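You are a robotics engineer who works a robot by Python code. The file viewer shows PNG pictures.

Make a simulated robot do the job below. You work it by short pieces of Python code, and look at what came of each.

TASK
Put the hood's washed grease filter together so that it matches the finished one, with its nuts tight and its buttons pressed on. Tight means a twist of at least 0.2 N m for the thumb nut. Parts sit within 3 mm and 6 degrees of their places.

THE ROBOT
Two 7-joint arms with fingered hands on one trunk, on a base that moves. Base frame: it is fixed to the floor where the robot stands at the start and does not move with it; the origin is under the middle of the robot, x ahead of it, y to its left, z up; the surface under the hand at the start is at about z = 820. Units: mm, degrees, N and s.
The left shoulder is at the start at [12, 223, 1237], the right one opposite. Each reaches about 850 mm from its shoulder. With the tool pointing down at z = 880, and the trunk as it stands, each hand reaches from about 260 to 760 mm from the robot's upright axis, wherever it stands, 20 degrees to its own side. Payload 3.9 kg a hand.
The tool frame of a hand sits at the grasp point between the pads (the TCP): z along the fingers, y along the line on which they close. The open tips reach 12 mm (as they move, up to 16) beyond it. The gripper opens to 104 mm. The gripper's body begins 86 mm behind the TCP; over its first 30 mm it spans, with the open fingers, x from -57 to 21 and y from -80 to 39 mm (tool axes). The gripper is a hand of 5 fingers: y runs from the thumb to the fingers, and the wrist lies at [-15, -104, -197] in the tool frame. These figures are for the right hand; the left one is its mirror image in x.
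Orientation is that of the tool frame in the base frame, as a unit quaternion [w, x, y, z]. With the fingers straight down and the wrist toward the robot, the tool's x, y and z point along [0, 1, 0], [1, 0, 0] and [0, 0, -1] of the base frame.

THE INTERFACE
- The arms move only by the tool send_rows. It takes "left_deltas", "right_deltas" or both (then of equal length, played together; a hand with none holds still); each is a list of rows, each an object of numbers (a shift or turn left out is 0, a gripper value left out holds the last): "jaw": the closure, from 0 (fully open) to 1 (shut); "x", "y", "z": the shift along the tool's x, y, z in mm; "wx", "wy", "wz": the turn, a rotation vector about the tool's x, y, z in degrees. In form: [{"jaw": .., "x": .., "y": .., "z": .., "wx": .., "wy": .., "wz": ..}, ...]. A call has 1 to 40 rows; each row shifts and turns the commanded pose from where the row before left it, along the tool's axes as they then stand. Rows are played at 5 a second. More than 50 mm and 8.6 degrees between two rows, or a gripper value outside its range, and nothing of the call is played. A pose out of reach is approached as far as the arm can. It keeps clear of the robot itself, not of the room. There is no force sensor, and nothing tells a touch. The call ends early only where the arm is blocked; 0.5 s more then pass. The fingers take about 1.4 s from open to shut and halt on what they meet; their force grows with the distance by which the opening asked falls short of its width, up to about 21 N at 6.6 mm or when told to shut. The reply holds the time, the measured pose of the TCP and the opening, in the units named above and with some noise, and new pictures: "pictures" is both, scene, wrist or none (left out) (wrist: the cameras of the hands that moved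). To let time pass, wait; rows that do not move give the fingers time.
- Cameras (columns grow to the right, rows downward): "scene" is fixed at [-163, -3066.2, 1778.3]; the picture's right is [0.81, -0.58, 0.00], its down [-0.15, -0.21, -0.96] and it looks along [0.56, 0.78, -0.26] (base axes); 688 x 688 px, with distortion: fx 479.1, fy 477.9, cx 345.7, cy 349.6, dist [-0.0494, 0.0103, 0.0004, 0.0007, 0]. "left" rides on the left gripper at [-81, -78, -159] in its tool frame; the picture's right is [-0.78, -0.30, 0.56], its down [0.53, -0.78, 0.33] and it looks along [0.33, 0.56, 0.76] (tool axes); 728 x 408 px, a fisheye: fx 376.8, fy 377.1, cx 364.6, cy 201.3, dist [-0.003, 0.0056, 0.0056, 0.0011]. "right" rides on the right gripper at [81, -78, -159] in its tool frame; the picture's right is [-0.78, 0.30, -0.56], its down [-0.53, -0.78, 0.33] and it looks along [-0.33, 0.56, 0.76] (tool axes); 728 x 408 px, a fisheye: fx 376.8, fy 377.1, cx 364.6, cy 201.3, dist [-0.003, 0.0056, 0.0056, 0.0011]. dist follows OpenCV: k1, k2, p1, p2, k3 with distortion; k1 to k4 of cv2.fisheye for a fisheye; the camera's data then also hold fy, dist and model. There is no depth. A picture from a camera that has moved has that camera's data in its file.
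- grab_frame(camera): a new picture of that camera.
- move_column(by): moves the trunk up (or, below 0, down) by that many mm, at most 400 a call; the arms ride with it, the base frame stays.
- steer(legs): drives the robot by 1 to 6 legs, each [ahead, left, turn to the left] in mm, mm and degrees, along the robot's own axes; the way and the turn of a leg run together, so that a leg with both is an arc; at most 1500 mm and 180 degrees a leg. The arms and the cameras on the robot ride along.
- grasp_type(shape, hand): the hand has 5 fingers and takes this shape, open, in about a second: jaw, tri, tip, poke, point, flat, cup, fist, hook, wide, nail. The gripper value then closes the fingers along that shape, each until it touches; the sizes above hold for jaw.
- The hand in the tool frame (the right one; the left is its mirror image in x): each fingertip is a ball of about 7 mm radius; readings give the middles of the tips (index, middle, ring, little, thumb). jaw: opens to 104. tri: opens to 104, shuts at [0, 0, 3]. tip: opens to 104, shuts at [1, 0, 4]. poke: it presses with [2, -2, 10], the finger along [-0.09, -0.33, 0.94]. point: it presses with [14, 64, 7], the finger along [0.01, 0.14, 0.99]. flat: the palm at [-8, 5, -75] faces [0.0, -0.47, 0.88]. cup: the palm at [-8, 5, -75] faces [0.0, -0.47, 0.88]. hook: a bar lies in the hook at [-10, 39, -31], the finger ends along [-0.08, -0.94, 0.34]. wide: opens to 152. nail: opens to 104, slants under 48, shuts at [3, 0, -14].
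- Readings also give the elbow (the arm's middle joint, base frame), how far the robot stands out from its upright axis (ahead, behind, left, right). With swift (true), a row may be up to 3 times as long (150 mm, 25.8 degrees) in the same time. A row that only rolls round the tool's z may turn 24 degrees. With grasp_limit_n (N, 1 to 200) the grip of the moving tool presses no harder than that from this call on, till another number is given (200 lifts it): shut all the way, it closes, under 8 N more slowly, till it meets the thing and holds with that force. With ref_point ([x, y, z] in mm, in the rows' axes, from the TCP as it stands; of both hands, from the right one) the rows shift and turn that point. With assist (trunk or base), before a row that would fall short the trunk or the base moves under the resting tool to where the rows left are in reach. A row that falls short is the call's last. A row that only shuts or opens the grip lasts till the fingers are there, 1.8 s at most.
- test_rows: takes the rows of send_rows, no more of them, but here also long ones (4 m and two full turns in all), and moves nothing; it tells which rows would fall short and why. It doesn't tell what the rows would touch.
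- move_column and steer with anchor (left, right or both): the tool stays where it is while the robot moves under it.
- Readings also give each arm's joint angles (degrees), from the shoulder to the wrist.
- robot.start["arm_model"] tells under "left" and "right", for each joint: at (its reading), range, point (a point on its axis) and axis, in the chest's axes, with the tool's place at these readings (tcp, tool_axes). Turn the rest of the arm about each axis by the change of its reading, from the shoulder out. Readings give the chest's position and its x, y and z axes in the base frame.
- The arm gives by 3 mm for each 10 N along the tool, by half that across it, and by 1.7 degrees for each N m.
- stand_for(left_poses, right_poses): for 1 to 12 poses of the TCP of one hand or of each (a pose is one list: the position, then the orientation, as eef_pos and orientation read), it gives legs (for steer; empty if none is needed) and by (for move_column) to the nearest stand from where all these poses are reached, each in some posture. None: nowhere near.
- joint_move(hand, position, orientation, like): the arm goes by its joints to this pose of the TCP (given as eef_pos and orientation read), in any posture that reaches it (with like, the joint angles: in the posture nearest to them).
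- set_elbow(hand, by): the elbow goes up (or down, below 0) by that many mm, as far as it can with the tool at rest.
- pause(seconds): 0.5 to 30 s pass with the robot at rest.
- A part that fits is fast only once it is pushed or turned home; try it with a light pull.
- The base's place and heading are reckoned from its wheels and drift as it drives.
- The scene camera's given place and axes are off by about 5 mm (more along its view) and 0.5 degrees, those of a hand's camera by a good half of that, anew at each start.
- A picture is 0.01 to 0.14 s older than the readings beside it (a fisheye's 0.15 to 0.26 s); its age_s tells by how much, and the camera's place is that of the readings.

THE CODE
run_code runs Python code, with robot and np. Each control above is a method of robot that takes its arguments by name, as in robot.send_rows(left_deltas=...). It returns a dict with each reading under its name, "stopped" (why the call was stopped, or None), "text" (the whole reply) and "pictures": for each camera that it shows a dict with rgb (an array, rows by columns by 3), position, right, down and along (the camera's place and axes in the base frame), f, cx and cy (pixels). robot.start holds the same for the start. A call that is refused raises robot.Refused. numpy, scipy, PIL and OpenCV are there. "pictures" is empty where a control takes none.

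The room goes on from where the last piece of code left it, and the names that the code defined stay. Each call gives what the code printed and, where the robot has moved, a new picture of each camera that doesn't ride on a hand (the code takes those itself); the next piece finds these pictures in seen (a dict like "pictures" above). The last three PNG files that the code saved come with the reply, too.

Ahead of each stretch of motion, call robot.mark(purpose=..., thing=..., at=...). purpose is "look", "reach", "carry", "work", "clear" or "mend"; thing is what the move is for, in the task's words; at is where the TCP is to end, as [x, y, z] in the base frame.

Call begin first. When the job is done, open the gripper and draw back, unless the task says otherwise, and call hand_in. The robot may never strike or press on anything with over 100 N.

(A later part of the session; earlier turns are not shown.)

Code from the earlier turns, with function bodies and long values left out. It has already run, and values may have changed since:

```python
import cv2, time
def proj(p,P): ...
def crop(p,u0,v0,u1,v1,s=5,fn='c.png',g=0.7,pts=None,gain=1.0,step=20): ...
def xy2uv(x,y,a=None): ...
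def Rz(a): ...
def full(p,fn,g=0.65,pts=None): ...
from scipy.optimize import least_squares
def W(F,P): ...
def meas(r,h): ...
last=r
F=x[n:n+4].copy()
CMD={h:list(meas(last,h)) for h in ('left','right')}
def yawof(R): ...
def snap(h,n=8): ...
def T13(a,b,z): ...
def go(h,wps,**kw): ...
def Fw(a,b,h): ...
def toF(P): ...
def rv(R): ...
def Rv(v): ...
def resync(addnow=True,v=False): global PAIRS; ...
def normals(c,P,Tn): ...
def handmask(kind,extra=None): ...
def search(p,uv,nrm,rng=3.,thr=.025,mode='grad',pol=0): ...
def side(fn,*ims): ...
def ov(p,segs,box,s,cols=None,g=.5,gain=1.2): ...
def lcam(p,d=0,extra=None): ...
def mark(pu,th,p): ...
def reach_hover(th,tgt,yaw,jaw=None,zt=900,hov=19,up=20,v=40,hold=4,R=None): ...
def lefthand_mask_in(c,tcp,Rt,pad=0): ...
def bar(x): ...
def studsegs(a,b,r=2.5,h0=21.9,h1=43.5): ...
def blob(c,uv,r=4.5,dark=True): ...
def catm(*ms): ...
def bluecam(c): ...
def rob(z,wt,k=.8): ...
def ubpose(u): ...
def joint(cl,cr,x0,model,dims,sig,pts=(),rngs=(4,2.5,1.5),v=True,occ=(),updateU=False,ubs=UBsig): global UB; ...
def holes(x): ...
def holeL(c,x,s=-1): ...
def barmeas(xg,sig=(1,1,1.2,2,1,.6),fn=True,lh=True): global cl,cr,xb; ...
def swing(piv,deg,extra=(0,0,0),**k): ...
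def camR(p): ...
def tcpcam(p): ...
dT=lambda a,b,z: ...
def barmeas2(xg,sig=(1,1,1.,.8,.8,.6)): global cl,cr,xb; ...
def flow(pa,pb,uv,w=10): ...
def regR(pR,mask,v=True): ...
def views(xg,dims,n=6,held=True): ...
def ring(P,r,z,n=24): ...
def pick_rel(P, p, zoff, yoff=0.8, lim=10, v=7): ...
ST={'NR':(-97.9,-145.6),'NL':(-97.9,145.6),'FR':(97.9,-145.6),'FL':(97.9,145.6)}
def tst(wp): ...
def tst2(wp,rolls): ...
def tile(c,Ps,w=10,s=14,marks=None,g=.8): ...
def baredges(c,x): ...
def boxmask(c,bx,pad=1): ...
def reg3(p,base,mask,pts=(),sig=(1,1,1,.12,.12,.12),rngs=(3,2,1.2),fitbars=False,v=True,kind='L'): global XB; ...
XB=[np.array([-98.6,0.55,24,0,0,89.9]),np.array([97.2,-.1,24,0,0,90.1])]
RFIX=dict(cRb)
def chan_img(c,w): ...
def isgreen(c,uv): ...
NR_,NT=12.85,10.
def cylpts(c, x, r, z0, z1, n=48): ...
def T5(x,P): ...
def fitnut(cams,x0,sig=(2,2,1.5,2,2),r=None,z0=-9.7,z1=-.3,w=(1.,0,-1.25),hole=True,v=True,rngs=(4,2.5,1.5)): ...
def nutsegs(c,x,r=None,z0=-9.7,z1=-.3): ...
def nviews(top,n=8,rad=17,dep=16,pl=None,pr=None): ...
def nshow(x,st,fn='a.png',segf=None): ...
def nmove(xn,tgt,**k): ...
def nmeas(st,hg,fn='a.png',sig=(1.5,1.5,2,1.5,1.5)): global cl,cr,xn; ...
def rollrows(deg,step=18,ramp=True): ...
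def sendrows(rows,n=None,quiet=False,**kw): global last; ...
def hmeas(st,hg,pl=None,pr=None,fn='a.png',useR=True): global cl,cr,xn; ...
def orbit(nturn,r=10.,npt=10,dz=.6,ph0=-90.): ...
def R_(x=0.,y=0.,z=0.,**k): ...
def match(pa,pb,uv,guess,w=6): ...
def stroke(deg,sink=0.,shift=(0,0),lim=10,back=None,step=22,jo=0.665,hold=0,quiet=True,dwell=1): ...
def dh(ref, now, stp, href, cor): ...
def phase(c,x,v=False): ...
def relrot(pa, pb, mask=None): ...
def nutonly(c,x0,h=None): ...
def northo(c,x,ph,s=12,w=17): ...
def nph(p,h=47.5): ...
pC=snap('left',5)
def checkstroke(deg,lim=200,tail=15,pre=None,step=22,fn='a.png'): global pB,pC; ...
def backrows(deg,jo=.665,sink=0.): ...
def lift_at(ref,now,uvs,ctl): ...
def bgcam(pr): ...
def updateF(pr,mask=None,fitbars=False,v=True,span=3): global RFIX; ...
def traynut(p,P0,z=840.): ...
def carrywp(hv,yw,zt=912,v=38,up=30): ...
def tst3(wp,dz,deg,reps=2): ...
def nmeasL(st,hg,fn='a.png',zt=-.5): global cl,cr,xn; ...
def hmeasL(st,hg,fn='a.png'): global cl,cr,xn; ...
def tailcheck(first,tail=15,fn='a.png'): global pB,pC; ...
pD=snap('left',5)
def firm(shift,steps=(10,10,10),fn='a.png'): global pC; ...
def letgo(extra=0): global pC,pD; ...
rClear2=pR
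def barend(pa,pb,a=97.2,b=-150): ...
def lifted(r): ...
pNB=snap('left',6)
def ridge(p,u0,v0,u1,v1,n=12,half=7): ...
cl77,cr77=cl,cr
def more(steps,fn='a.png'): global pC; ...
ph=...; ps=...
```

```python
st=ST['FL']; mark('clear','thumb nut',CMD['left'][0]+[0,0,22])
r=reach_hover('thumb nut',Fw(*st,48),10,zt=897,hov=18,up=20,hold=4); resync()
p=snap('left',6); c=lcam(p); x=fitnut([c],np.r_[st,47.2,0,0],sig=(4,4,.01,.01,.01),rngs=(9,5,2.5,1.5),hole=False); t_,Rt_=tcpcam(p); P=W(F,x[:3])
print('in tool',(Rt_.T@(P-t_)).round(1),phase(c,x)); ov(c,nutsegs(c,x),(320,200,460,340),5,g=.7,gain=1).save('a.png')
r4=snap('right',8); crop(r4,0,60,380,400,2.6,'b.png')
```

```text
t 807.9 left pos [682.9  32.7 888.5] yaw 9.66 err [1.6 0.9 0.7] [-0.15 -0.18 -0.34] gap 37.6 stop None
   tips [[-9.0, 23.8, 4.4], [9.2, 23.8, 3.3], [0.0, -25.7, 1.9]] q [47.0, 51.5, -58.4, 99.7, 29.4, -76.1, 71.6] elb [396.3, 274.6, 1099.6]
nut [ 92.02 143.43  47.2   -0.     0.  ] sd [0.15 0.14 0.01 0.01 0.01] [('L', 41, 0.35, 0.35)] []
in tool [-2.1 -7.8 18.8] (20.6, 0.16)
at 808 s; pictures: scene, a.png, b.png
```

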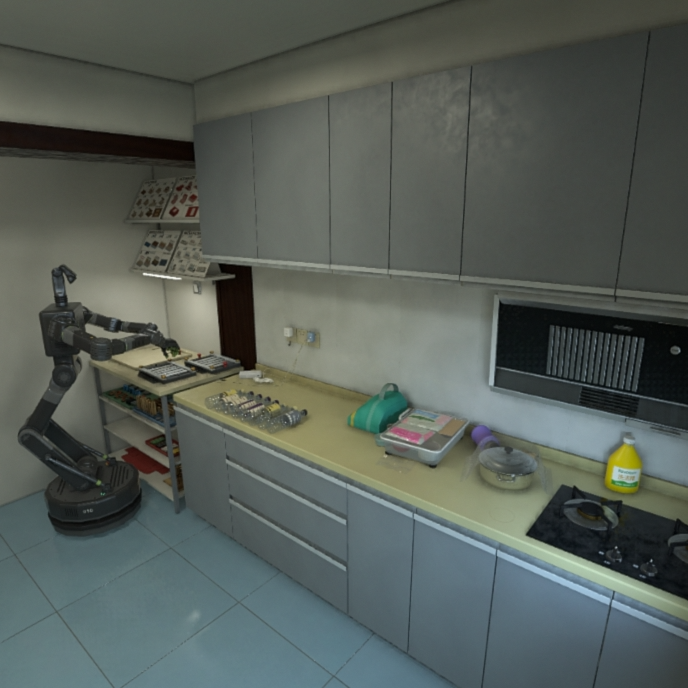

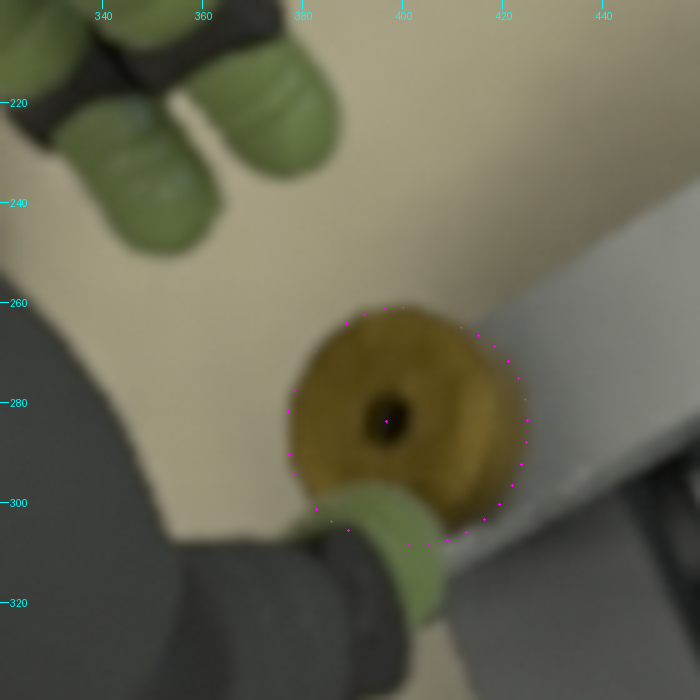

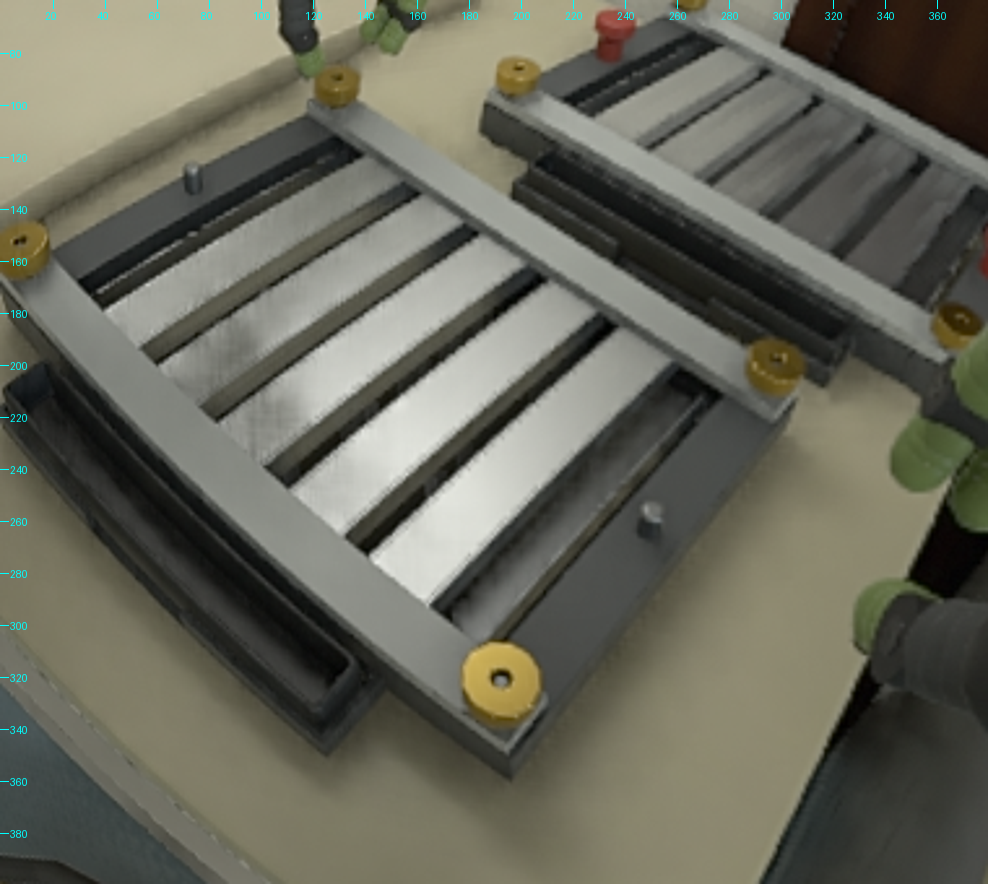

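```python
F[:]=[611.14,-130.705,821.791,12.09]
P_fin=[(198,88),(236,73),(186,108),(200,132),(230,100),(250,108),(270,122),(312,110),(331,109),(290,150),(330,170),(316,204),(367,184),(305,75)]
for uv in P_fin: print(uv,flow(rClear2,r4,uv,8),flow(cr77,r4,uv,8))
```

```text
(198, 88) [-0.2   0.    0.99] [0.2  0.   0.98]
(236, 73) [-0.2   0.    0.99] [0.2  0.2  0.98]
(186, 108) [-0.2 -0.2  1. ] [0.4  0.2  0.99]
(200, 132) [-0.6   0.6   0.98] [0.   1.4  0.99]
(230, 100) [-0.4  -0.2   0.99] [0.2 0.  1. ]
(250, 108) [-0.2  -0.2   0.99] [0.6  0.2  0.98]
(270, 122) [-0.2 -0.2  1. ] [0.2  0.   0.94]
(312, 110) [-0.2  -0.2   0.96] [ 2.2  -1.4   0.21]
(331, 109) [0.   0.   0.98] [ 6.   -6.    0.04]
(290, 150) [0. 0. 1.] [-0.6   0.    0.99]
(330, 170) [0.2 0.  1. ] [-2.6  -1.8   0.61]
(316, 204) [0.   0.   0.98] [0.6  0.6  0.98]
(367, 184) [-0.2   0.    0.96] [-0.4  0.2  0.9]
(305, 75) [-0.2  0.   1. ] [4.4  4.6  0.24]
at 808 s; pictures: none, as the robot has not moved
```

```python
cRb=reg3(rClear2,cr77,handmask('R'),sig=(1.5,1.5,1.5,.12,.12,.12),rngs=(3,2,1.2),kind='R')
BGUV=[(198,88),(236,73),(186,108),(230,100),(250,108),(270,122),(312,110),(331,109),(290,150),(330,170),(316,204),(367,184),(305,75),(260,150)]
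mk=handmask('R')|lefthand_mask_in(cRb,*meas(last,'left'))
c=updateF(r4,mask=mk,span=5); c=updateF(r4,mask=mk,span=2.5); c=updateF(r4,mask=mk,span=2,fitbars=True)
print(toF(P).round(1))
sg=[s for k in ST for s in nutsegs(c,np.r_[ST[k],47,0,0])]+bar(XB[0])[:1]+bar(XB[1])[:1]+studsegs(0,145.6,4.2,21.9,35.7)+studsegs(0,-145.6,4.2,21.9,35.7)
ov(c,sg,(0,60,380,400),3.2,g=.7,gain=1).save('a.png')
```

```text
reg3 R [-0.95 -1.23  0.59 -0.01 -0.01 -0.03] (816, np.float64(0.14), [])
cam [-0.55  0.09  0.46  0.01  0.06  0.01] 14 dF [ 1.79 -0.31 -0.83] F [ 612.96 -130.63  821.79   11.26]
reg3 R [ 0.32 -0.11 -0.26 -0.01  0.    0.02] (592, np.float64(0.22), [])
cam [-0.55  0.09  0.46  0.01  0.06  0.01] 14 dF [ 0.04 -0.02 -0.02] F [ 613.   -130.64  821.79   11.24]
reg3 R [ 0.31 -0.12 -0.24 -0.01  0.    0.03] (588, np.float64(0.21), [])
cam [-0.55  0.09  0.46  0.01  0.06  0.01] 14 dF [ 0. -0. -0.] F [ 613.   -130.64  821.79   11.24]
reg3 R [ 0.42 -0.14 -0.48  0.01  0.01  0.01 -0.21  0.   -0.02  0.1  -2.   -0.01 -1.05 -0.04] (699, np.float64(0.18), [])
[array([-98.21,   0.4 ,  23.92,   0.  ,   0.  ,  89.88]), array([95.2 , -0.8 , 23.25,  0.  ,  0.  , 90.31])]
[ 92.8 143.8  47.2]
at 808 s; pictures: a.png
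```

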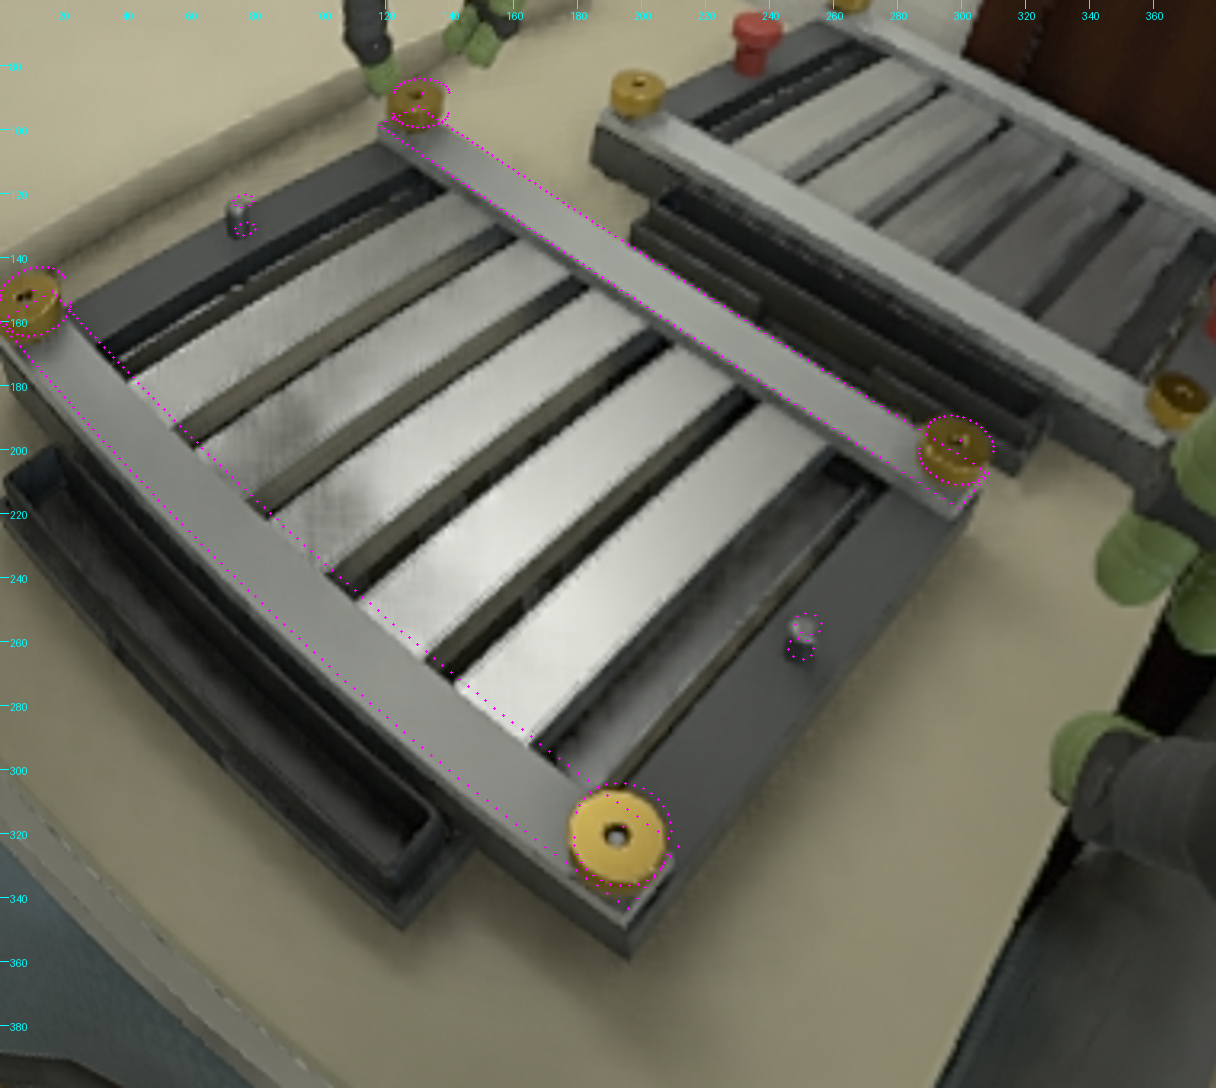

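```python
XB=[np.array([-98.0,0.4,23.94,0,0,89.78]),np.array([97.0,-1.2,24.3,0,0,90.2])]
def fitF_nuts(pr,keys=('NR','NL','FR','FL'),v=True):
    global RFIX
    c,z,n=bgcam(pr); c['kind']='R'; A=[];B=[]
    for k in keys:
        x=fitnut([c],np.r_[ST[k],46.9,0,0],sig=(5,5,.01,.01,.01),rngs=(5,3,2,1.5),hole=False,v=v); A.append(ST[k]); B.append(W(F,x[:3])[:2])
    A=np.array(A,float);B=np.array(B)
    s=least_squares(lambda f:((A@Rz(f[2])[:2,:2].T+f[:2])-B).ravel(),[F[0],F[1],F[3]]); F[0],F[1],F[3]=s.x
    print('F',F.round(2),'res',s.fun.round(1)); RFIX=dict(c); return c
c=fitF_nuts(r4); c=fitF_nuts(r4,v=False)
c=updateF(r4,mask=mk,span=1.5)
print(toF(P).round(1))
sg=[s for k in ST for s in nutsegs(c,np.r_[ST[k],47,0,0])]+bar(XB[0])[:1]+bar(XB[1])[:1]+studsegs(0,145.6,4.2,21.9,35.7)+studsegs(0,-145.6,4.2,21.9,35.7)
ov(c,sg,(0,60,380,400),3.2,g=.7,gain=1).save('a.png')
```

```text
nut [-100.88 -145.41   46.9    -0.     -0.  ] sd [0.18 0.16 0.01 0.01 0.01] [('R', 47, -0.14, 0.25)] []
nut [-102.31  144.61   46.9     0.      0.  ] sd [0.27 0.3  0.01 0.01 0.01] [('R', 39, 0.06, 0.14)] []
nut [  95.66 -144.86   46.9     0.     -0.  ] sd [0.26 0.23 0.01 0.01 0.01] [('R', 48, -0.05, 0.17)] []
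nut [ 93.44 145.13  46.9   -0.    -0.  ] sd [0.36 0.45 0.01 0.01 0.01] [('R', 46, 0.21, 0.28)] []
F [ 609.57 -131.46  821.79   11.54] res [ 0.4 -0.8  0.1  0.4 -0.4 -0.5  0.   0.9]
F [ 609.56 -131.45  821.79   11.54] res [ 0.4 -0.8  0.1  0.4 -0.4 -0.5  0.   0.9]
cam [-0.55  0.09  0.46  0.01  0.06  0.01] 14 dF [ 0.42  0.09 -0.26] F [ 609.96 -131.28  821.79   11.28]
reg3 R [ 0.28 -0.06 -0.23 -0.01  0.01  0.04] (781, np.float64(0.18), [])
[ 96.  143.8  47.2]
at 808 s; pictures: a.png
```

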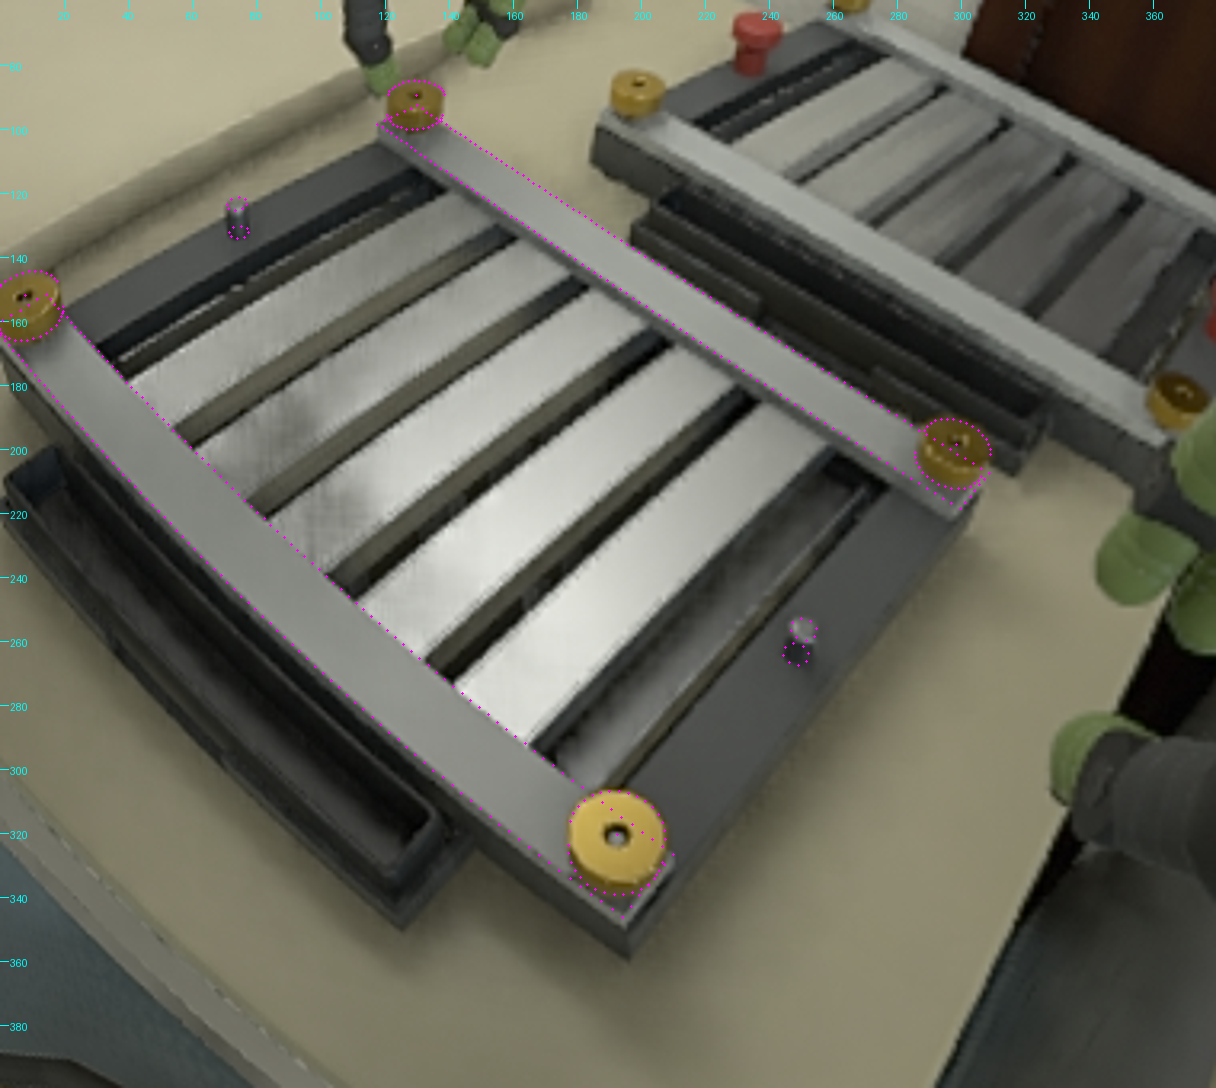

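```python
it=hmeasL(st,47.2); print(toF(meas(last,'left')[0]).round(1),toF(t_).round(1))
```

```text
reg3 L [-2.11  0.02 -0.1  -0.02 -0.03 -0.17] (193, np.float64(0.21), [])
reg3 R [ 0.2  -0.11 -0.13 -0.04 -0.01  0.03] (784, np.float64(0.16), [])
nut [ 97.51 146.18  46.28   0.03   0.03] sd [0.3  0.28 0.68 0.3  0.3 ] [('L', 42, 0.13, 0.17)] []
off [-0.39  0.58] h 46.28 hR 46.49 tcp [104.39 147.42  67.23] in tool [-1.32 -6.89 20.94] err [1.5 0.8 0.7] phase (21.2, 0.18)
[103.6 146.6  66.7] [103.8 145.8  66. ]
at 808 s; pictures: a.png
```

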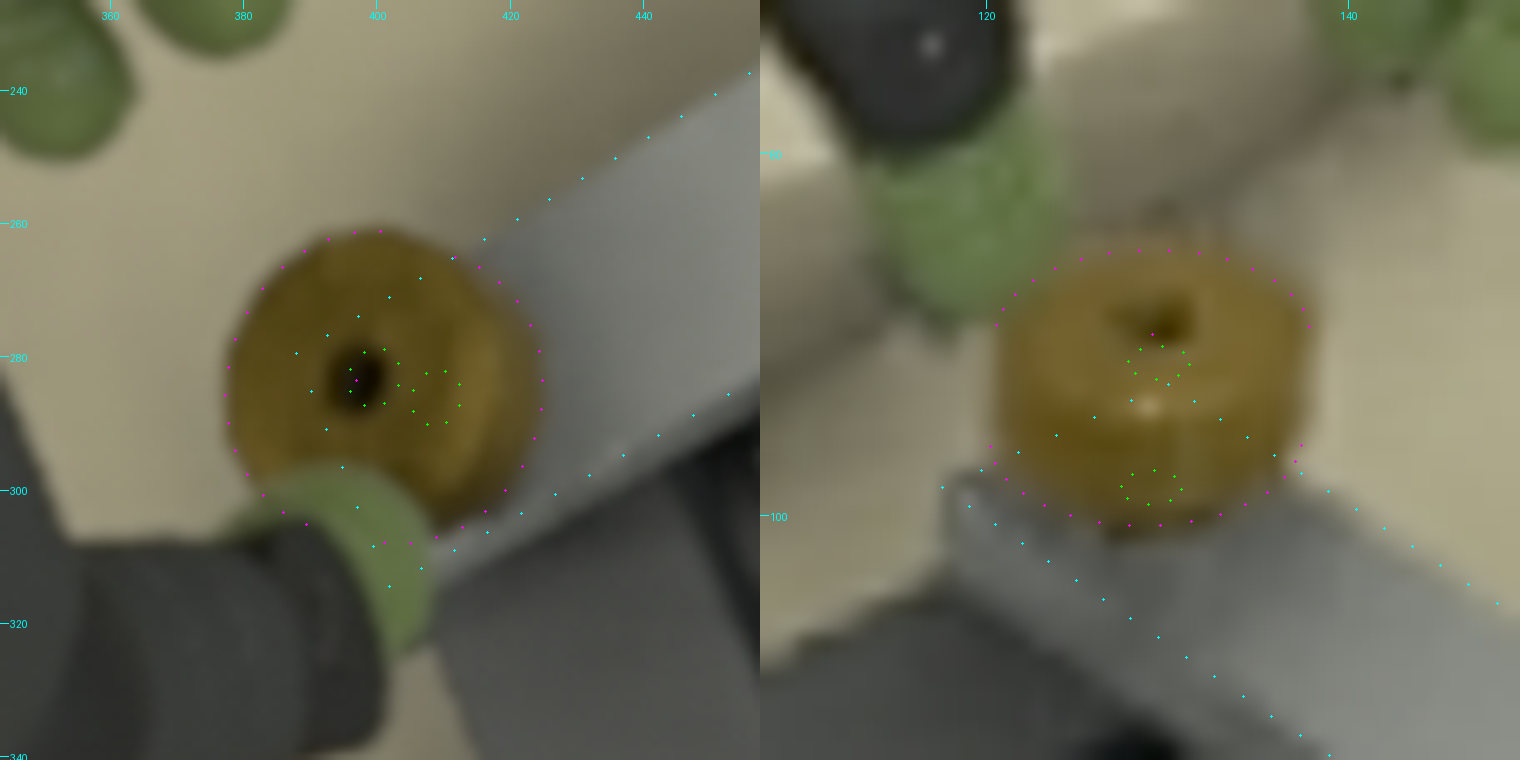

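```python
Rt=CMD['left'][1]; d=Rt@(np.array([-1.5,-7.1,20.4])-np.array([-.1,-.8,.8])); p0=CMD['left'][0].copy()
go('left',[dict(p=p0+np.r_[d[:2],-2.5],v=5),dict(p=p0+d,v=7)],blend=.4,hold=3)
p=snap('left',5); a=nph(p); print(a[:2],toF(meas(last,'left')[0]).round(1))
mark('work','thumb nut',CMD['left'][0])
sh=np.clip(a[1][:2]-np.array([-.2,-.7]),-2,2)
d=checkstroke(30,lim=10,pre=[R_(sh[0],sh[1],0)])
while d>9 and yawof(CMD['left'][1])>-100:
    d=tailcheck(20)
```

```text
t 809.5 left pos [676.3  29.6 869.4] yaw 9.66 err [0.9 0.2 1.2] [-0.15 -0.17 -0.35] gap 37.6 stop None
   tips [[-9.0, 23.8, 4.4], [9.2, 23.8, 3.3], [0.0, -25.7, 1.9]] q [46.0, 51.4, -60.6, 99.5, 27.6, -74.3, 74.0] elb [395.9, 275.3, 1090.8]
((21.8, 0.2), array([ 0.1, -0.1,  0.5])) [ 96.5 144.8  47.6]
t 813.0 yaw -19.8 cmd -20.0 phase (23.4, 0.25) (16.7, 0.16) nut turned 6.7 of 15 in tool [ 0.3 -1.   0.5] [-0.8 -1.   0.5] tips x [-9.5  8.8 -2. ] [-8.   8.8 -2. ] gap 21.9 err [1.  0.7 1.3]
at 813 s; pictures: scene, a.png
```

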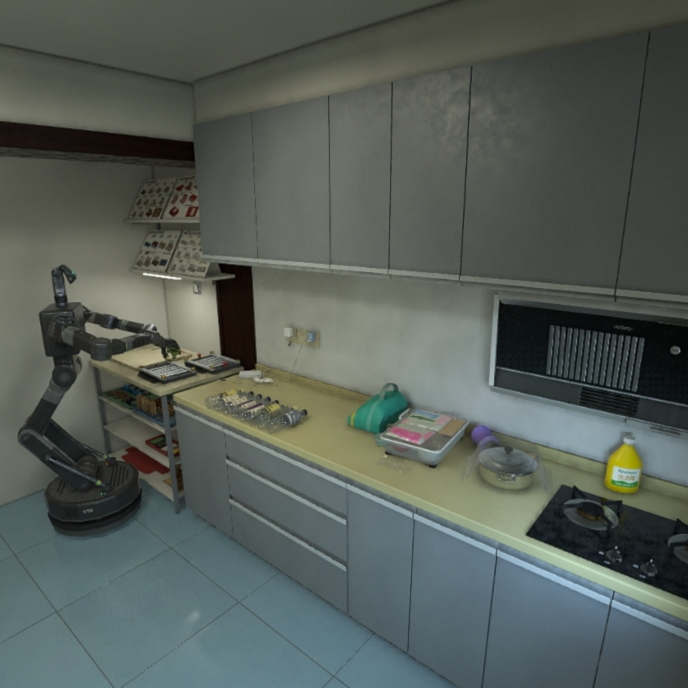

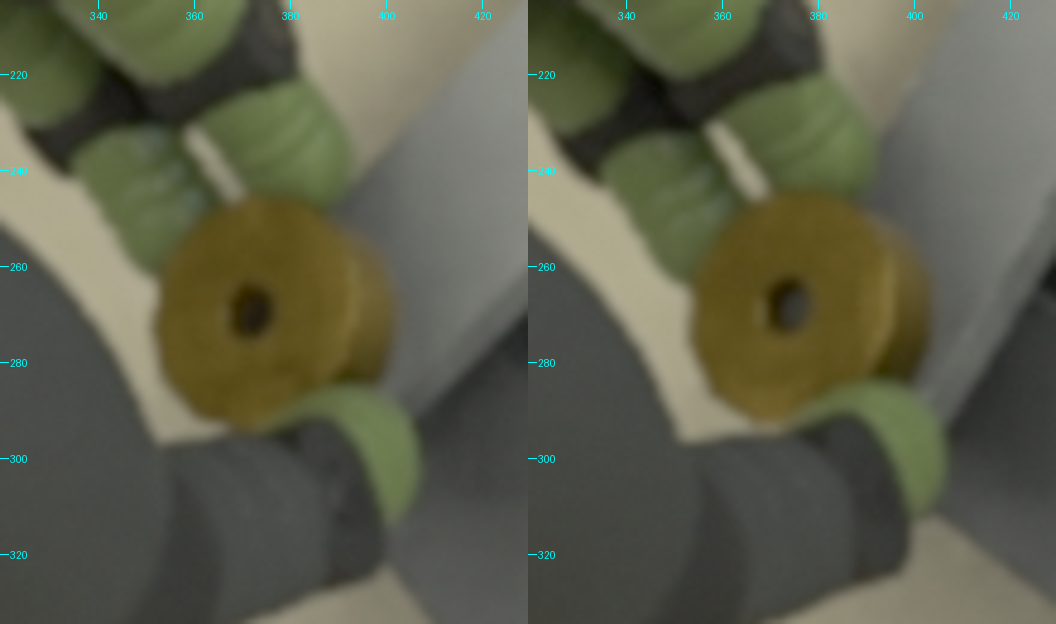

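```python
ps=firm((-.3,0),steps=(12,10,10))
```

```text
turn 0.0 phase (16.1, 0.22) in tool [-0.1 -1.1  0.5] tips [[-8.9, 13.3], [8.8, 14.6], [-0.2, -19.6]] gap 18.2 err [0.9 0.7 1.3] yaw err 0.05
turn 12.0 phase (2.6, 0.17) in tool [-0.3 -1.3  0.5] tips [[-8.9, 13.3], [8.8, 14.6], [-0.2, -19.6]] gap 17.9 err [0.8 0.6 1.4] yaw err 0.15
turn 22.0 phase (25.2, 0.2) in tool [-0.3 -1.2  0.5] tips [[-8.9, 13.3], [8.8, 14.6], [-0.2, -19.6]] gap 17.9 err [-0.3  1.2 -0. ] yaw err 0.16
turn 32.0 phase (15.0, 0.22) in tool [-0.5 -1.3  0.5] tips [[-8.9, 13.3], [8.8, 14.6], [-0.2, -19.6]] gap 17.9 err [-0.2  1.3 -0.1] yaw err 0.17
at 817 s; pictures: scene, a.png
```

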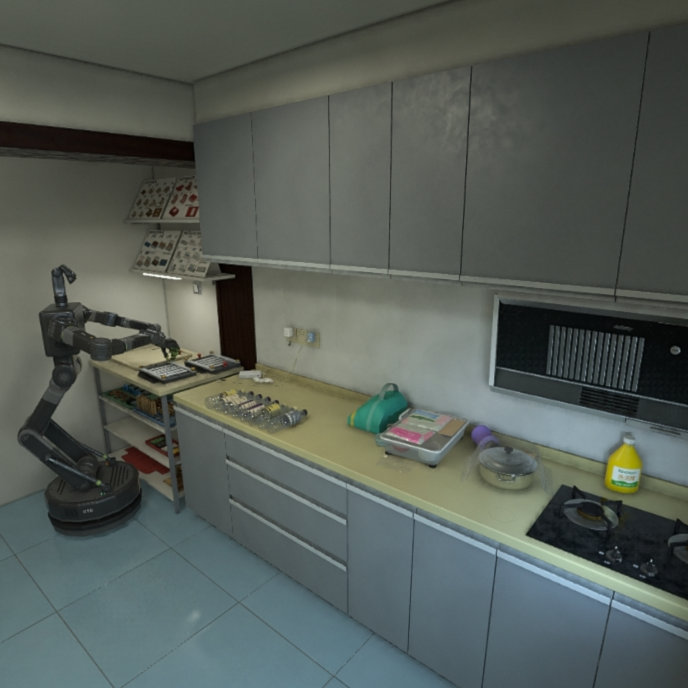

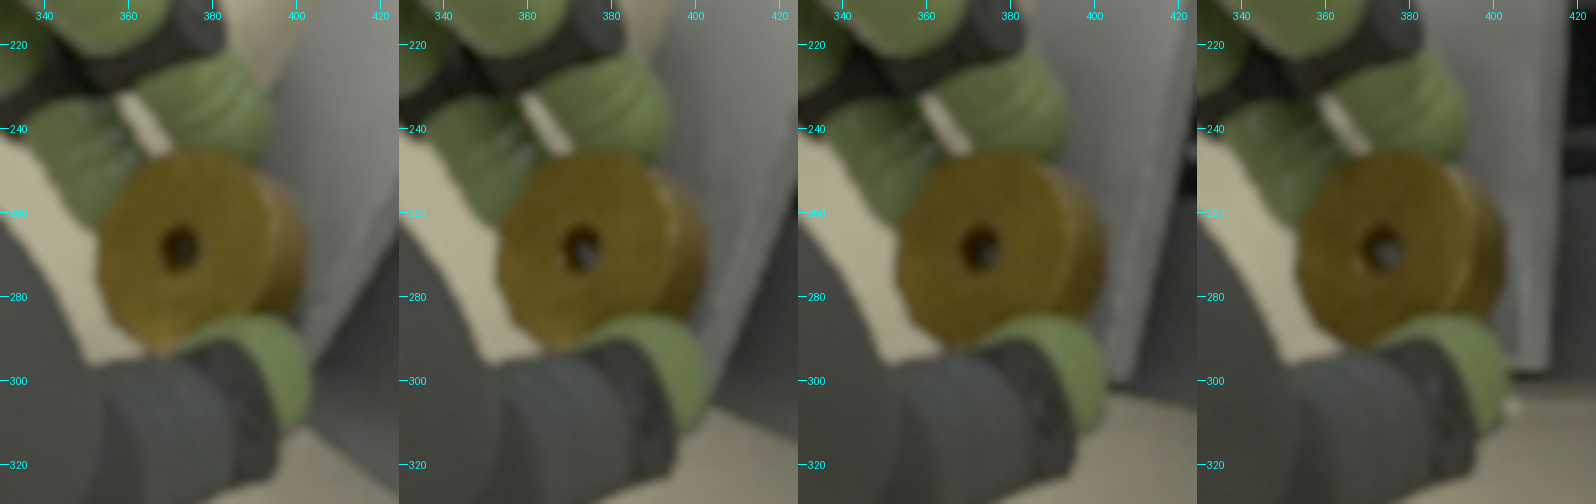

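```python
ph=nph(pC)[0][0]
for i in range(6):
    ps=more((12,),fn=None); q=nph(pC)[0][0]; d=(ph-q+8)%30-8; ph=q; ye=rv(meas(last,'left')[1]@CMD['left'][1].T)[2]; print(' turned',round(d,1))
    if d<5 or ye>.45: break
side('a.png',*[crop(p,330,210,425,330,4.2,None,.6) for p in ps])
```

```text
yaw -64.0 phase (4.2, 0.18) in tool [-0.6 -1.4  0.5] tips [[-8.9, 13.3], [8.8, 14.6], [-1.5, -18.3]] gap 17.5 err [-0.1  1.4 -0. ] yaw err -0.12
 turned 10.8
yaw -76.0 phase (22.5, 0.18) in tool [-0.7 -1.4  0.5] tips [[-8.9, 13.3], [8.8, 14.6], [-1.5, -18.3]] gap 17.7 err [-0.2  1.3 -0.1] yaw err 0.01
 turned 11.7
yaw -88.0 phase (14.3, 0.17) in tool [-0.5 -1.5  0.5] tips [[-8.9, 13.3], [10.2, 14.2], [-1.5, -18.3]] gap 16.8 err [ 0.2  2.4 -0. ] yaw err 0.29
 turned 8.2
yaw -100.0 phase (2.1, 0.2) in tool [-0.6 -1.4  0.5] tips [[-9.0, 14.9], [10.2, 14.2], [-1.5, -18.3]] gap 16.8 err [ 0.3  2.5 -0.1] yaw err 0.24
 turned 12.2
yaw -112.0 phase (25.1, 0.09) in tool [-0.8 -1.4  0.5] tips [[-9.0, 14.9], [10.2, 14.2], [-1.5, -18.3]] gap 16.7 err [ 0.6  2.6 -0.1] yaw err 0.32
 turned 7.0
yaw -124.0 phase (16.0, 0.25) in tool [-3.1 -4.   0.5] tips [[-8.6, 9.1], [8.7, 6.7], [8.9, 3.0]] gap 4.3 err [ 0.5 -6.6  2.8] yaw err -0.55
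 turned 9.1
at 823 s; pictures: scene, a.png
```

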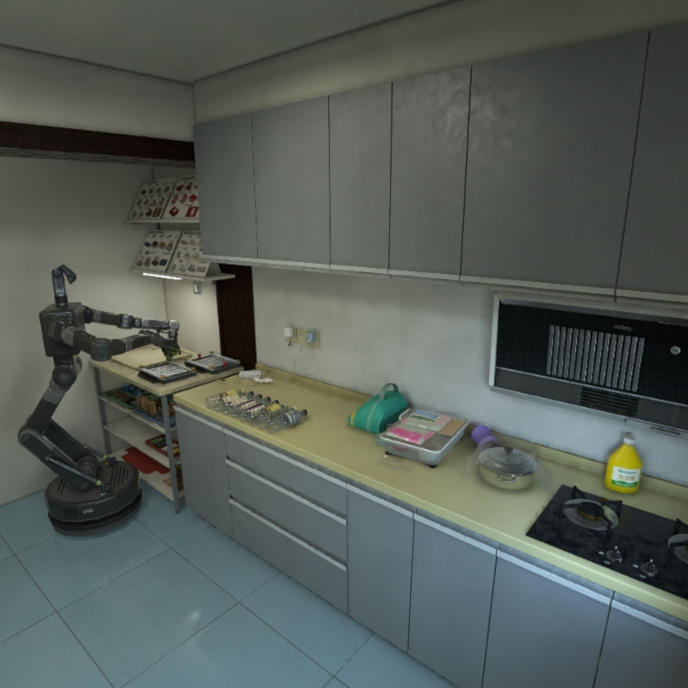

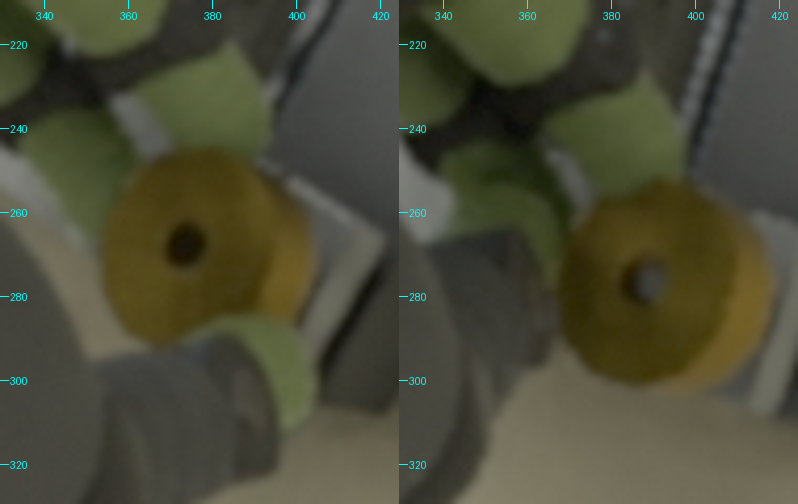

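```python
mark('clear','thumb nut',CMD['left'][0]+[0,0,22])
sendrows([R_(3,3.7,-1),R_(3,3.7,-2),R_(0,0,-6),R_(0,0,-8),R_(0,0,-5,jaw=.665),R_()],n=[0,0,0])
r5=snap('right',8); p=snap('left',5)
for nm,P_ in (('NL',Fw(-97.9,145.6,42)),('NR',Fw(-97.9,-145.6,42)),('FR',Fw(97.9,-145.6,42)),('FL',Fw(97.9,145.6,42)),('pin',Fw(0,145.6,30)),('fin',Fw(194,145,42))):
    uv=np.round(proj(RFIX,P_)).astype(int); uv[0]=max(uv[0],17); print(nm,flow(r4,r5,uv,10))
side('a.png',crop(p,300,190,480,370,4,None,.6),crop(r5,0,60,380,400,2.1,None))
```

```text
t 824.4 left pos [676.4  19.  890.3] yaw -124.19 err [ 0.6 -0.   0.1] [ 0.11 -0.03 -0.19] gap 32.1 stop None
   tips [[-8.3, 24.4, 3.2], [8.4, 24.4, 4.0], [-0.1, -25.5, 2.8]] q [65.7, 37.3, -64.8, 45.9, 105.4, -92.0, -104.0] elb [459.7, 193.6, 1132.2]
NL [0.   0.   0.96]
NR [0. 0. 1.]
FR [0.   0.   0.99]
FL [ 6.   -2.8   0.61]
pin [0.2  0.   0.99]
fin [-0.8  -3.2   0.96]
at 824 s; pictures: scene, a.png
```

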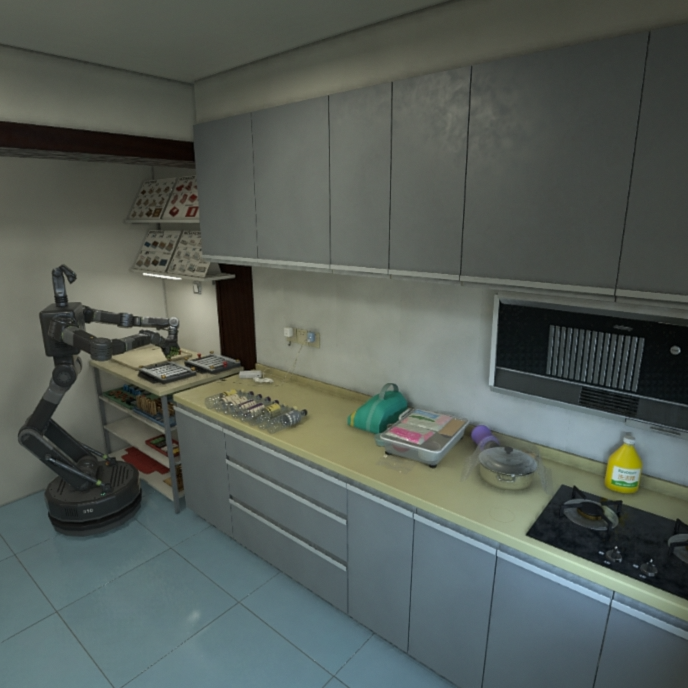

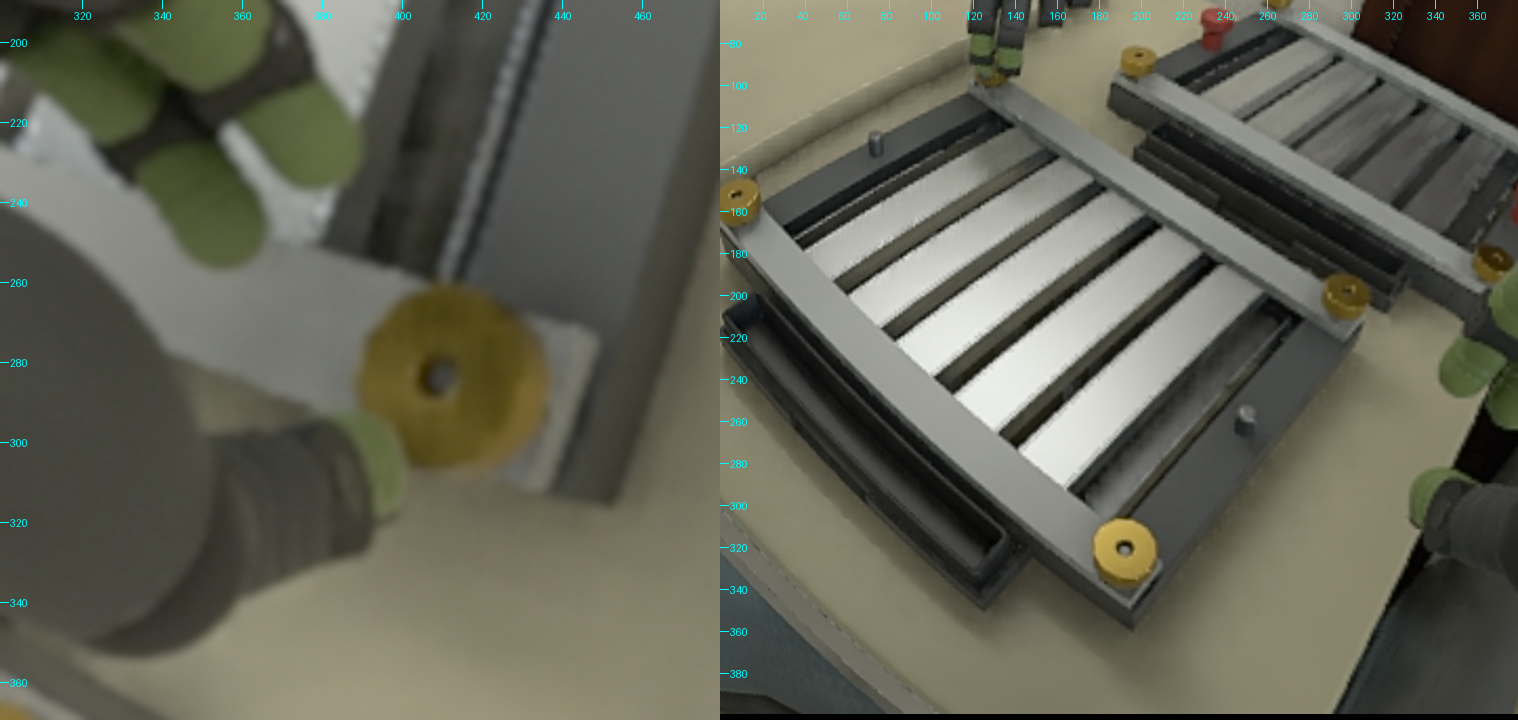

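```python
print([flow(r4,r5,uv,8).tolist() for uv in BGUV[:6]])
print(NR_)
WR=(1.,-1.15,0)
cB=lcam(pNB); B1=T13(790.8,58.7,854.)
x=fitnut([cB],np.r_[toF(B1),0,0],sig=(4,4,.01,.01,.01),r=13.,z0=-9.,z1=-.5,w=WR,hole=False,rngs=(7,4,2.5,1.5))
def butsegs(c,x): return [[p] for p in T5(x,cylpts(c,x,13.,-9.,-.5,40)[0])]+[[p] for p in T5(x,cylpts(c,x,7.5,-30,-9,24)[0])]+[[T5(x,[0,0,0])]]
print(xy2uv(*W(F,x[:3])[:2],13.3).round(1))
side('a.png',ov(cB,butsegs(cB,x),(325,345,405,408),9,g=.7,gain=1),crop(pNB,640,0,720,75,9,None))
```

```text
[[0.0, 0.0, 0.99], [0.0, 0.0, 0.99], [0.0, 0.2, 1.0], [0.0, 0.2, 0.99], [-0.2, 0.2, 0.99], [0.0, 0.2, 1.0]]
12.85
nut [217.69 333.66  32.21   0.     0.  ] sd [0.12 0.14 0.01 0.01 0.01] [('L', 40, -0.18, 0.22)] []
[792.7  57.7]
at 824 s; pictures: a.png
```

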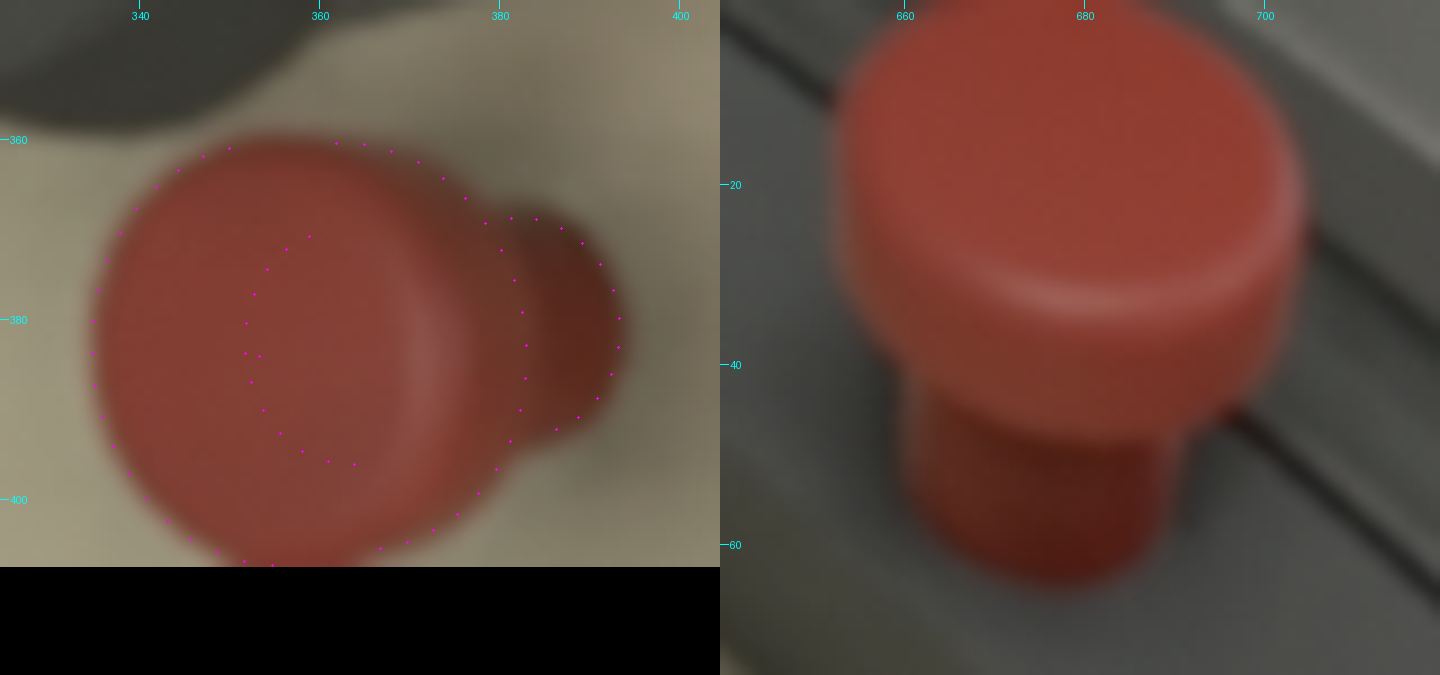

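```python
def fitbut(cams,x0,sig,rngs=(4,2.5,1.5),v=True,stem=True,RH=13.1,RS=8.,Z0=-9.3,Z1=-.7,ZS=-29.7):
    x0=np.array(x0,float); x=x0.copy(); ims=[chan_img(c,(1.6,-1.7,0)) for c in cams]
    for rng in rngs:
        MT=[]
        for c,im in zip(cams,ims):
            Ro=Rz(F[3])@Rv([x[3],x[4],0])
            P,T,f=cylpts(c,x,RH,Z0,Z1); P2,T2,f2=cylpts(c,x,RS,ZS,ZS,36)
            C=(c['position']-W(F,x[:3]))@Ro; e=np.r_[C[:2]/np.linalg.norm(C[:2]),0]; s_=np.cross([0,0,1.],e)
            P3=np.array([sg*s_*RS+[0,0,z] for sg in(-1,1) for z in np.arange(-28,-11,1.5)]); T3=np.tile([0,0,1.],(len(P3),1))
            Ps=np.r_[P2[f2>.1],P3]; Ts=np.r_[T2[f2>.1],T3]
            hull=cv2.convexHull(proj(c,T5(x,P)).astype(np.float32)); hs=cv2.convexHull(proj(c,T5(x,np.r_[cylpts(c,x,RS,ZS,ZS)[0],cylpts(c,x,RS,-10,-10)[0]])).astype(np.float32))
            ins=lambda h,uv,m:np.array([cv2.pointPolygonTest(h,(float(a),float(b)),True)>-m for a,b in uv])
            for (Pk,Tk,hh,zc) in ((P,T,hs,-5),(Ps,Ts,hull,-22)):
                if zc==-22 and not stem: continue
                uv,nr,ln=normals(c,T5(x,Pk),Tk@Ro.T); ctr=proj(c,T5(x,[0,0,zc])); nr=nr*np.sign(((uv-ctr)*nr).sum(1))[:,None]
                o,wt=search(im,uv,nr,rng,.015,'grad',-np.ones(len(uv))); q=uv+nr*o[:,None]
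                occ=isgreen(c,q+nr*2)|ins(hh,uv,1.5)|(uv[:,1]>405); MT.append((c,Pk,q,nr,np.where(occ,0,wt)))
        def res(x,det=False):
            ee=[((proj(c,T5(x,P))-q)*nr).sum(1) for c,P,q,nr,wt in MT]
            if det: return [(m[0]['kind'],int((m[4]>0).sum()),float(np.median(e[m[4]>0]).round(2)),float(np.median(np.abs(e[m[4]>0])).round(2))) for e,m in zip(ee,MT) if (m[4]>0).any()]
            return np.concatenate([rob(e,m[4]) for e,m in zip(ee,MT)]+[(x-x0)/np.array(sig)])
        s=least_squares(res,x); x=s.x
    if v: print('button',x.round(2),'sd',np.sqrt(np.diag(np.linalg.inv(s.jac.T@s.jac))).round(2),res(x,True))
    return x
def butsegs(c,x): return [[p] for p in T5(x,cylpts(c,x,13.1,-9.3,-.7,40)[0])]+[[p] for p in T5(x,cylpts(c,x,8.,-29.7,-29.7,24)[0])]+[[T5(x,[0,0,0])]]
def traybut(p,P0,z=854.5):
    c=lcam(p); x=fitbut([c],np.r_[toF(np.r_[P0[:2],z]),0,0],sig=(5,5,.01,.01,.01),rngs=(9,5,2.5,1.5)); P=W(F,x[:3]); t_,Rt_=tcpcam(p)
    print(xy2uv(*P[:2],13.3).round(1),'in tool',(Rt_.T@(P-t_)).round(1)); u,v=np.round(proj(c,P)).astype(int); ov(c,butsegs(c,x),(u-50,v-60,u+70,min(v+60,408)),6,g=.7,gain=1).save('b.png'); return P
B1=traybut(pNB,B1)
r=reach_hover('button',B1+[0,0,1],-28,zt=915,hov=21,up=8,hold=5); resync()
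pB1=snap('left',6); P=traybut(pB1,B1); full(pB1,'a.png')
```

```text
button [217.54 333.33  32.71   0.     0.  ] sd [0.11 0.11 0.01 0.01 0.01] [('L', 32, -0.12, 0.15), ('L', 17, -0.2, 0.22)]
[792.6  57.4] in tool [ 37.1 -52.1   8.2]
t 829.8 left pos [759.6 238.9 876.7] yaw -28.50 err [1.5 0.7 0.2] [-0.16  0.04 -0.51] gap 34.9 stop None
   tips [[-8.3, 24.4, 3.2], [8.4, 24.4, 4.0], [-0.1, -26.2, 2.3]] q [53.8, 63.6, -62.3, 57.7, 97.9, -43.2, -30.1] elb [380.5, 316.3, 1146.0]
button [220.98 333.39  32.71   0.    -0.  ] sd [0.11 0.1  0.01 0.01 0.01] [('L', 33, -0.15, 0.15), ('L', 16, 0.03, 0.1)]
[796.   57.3] in tool [ 0.9 -0.7 22.8]
at 830 s; pictures: scene, b.png, a.png
```

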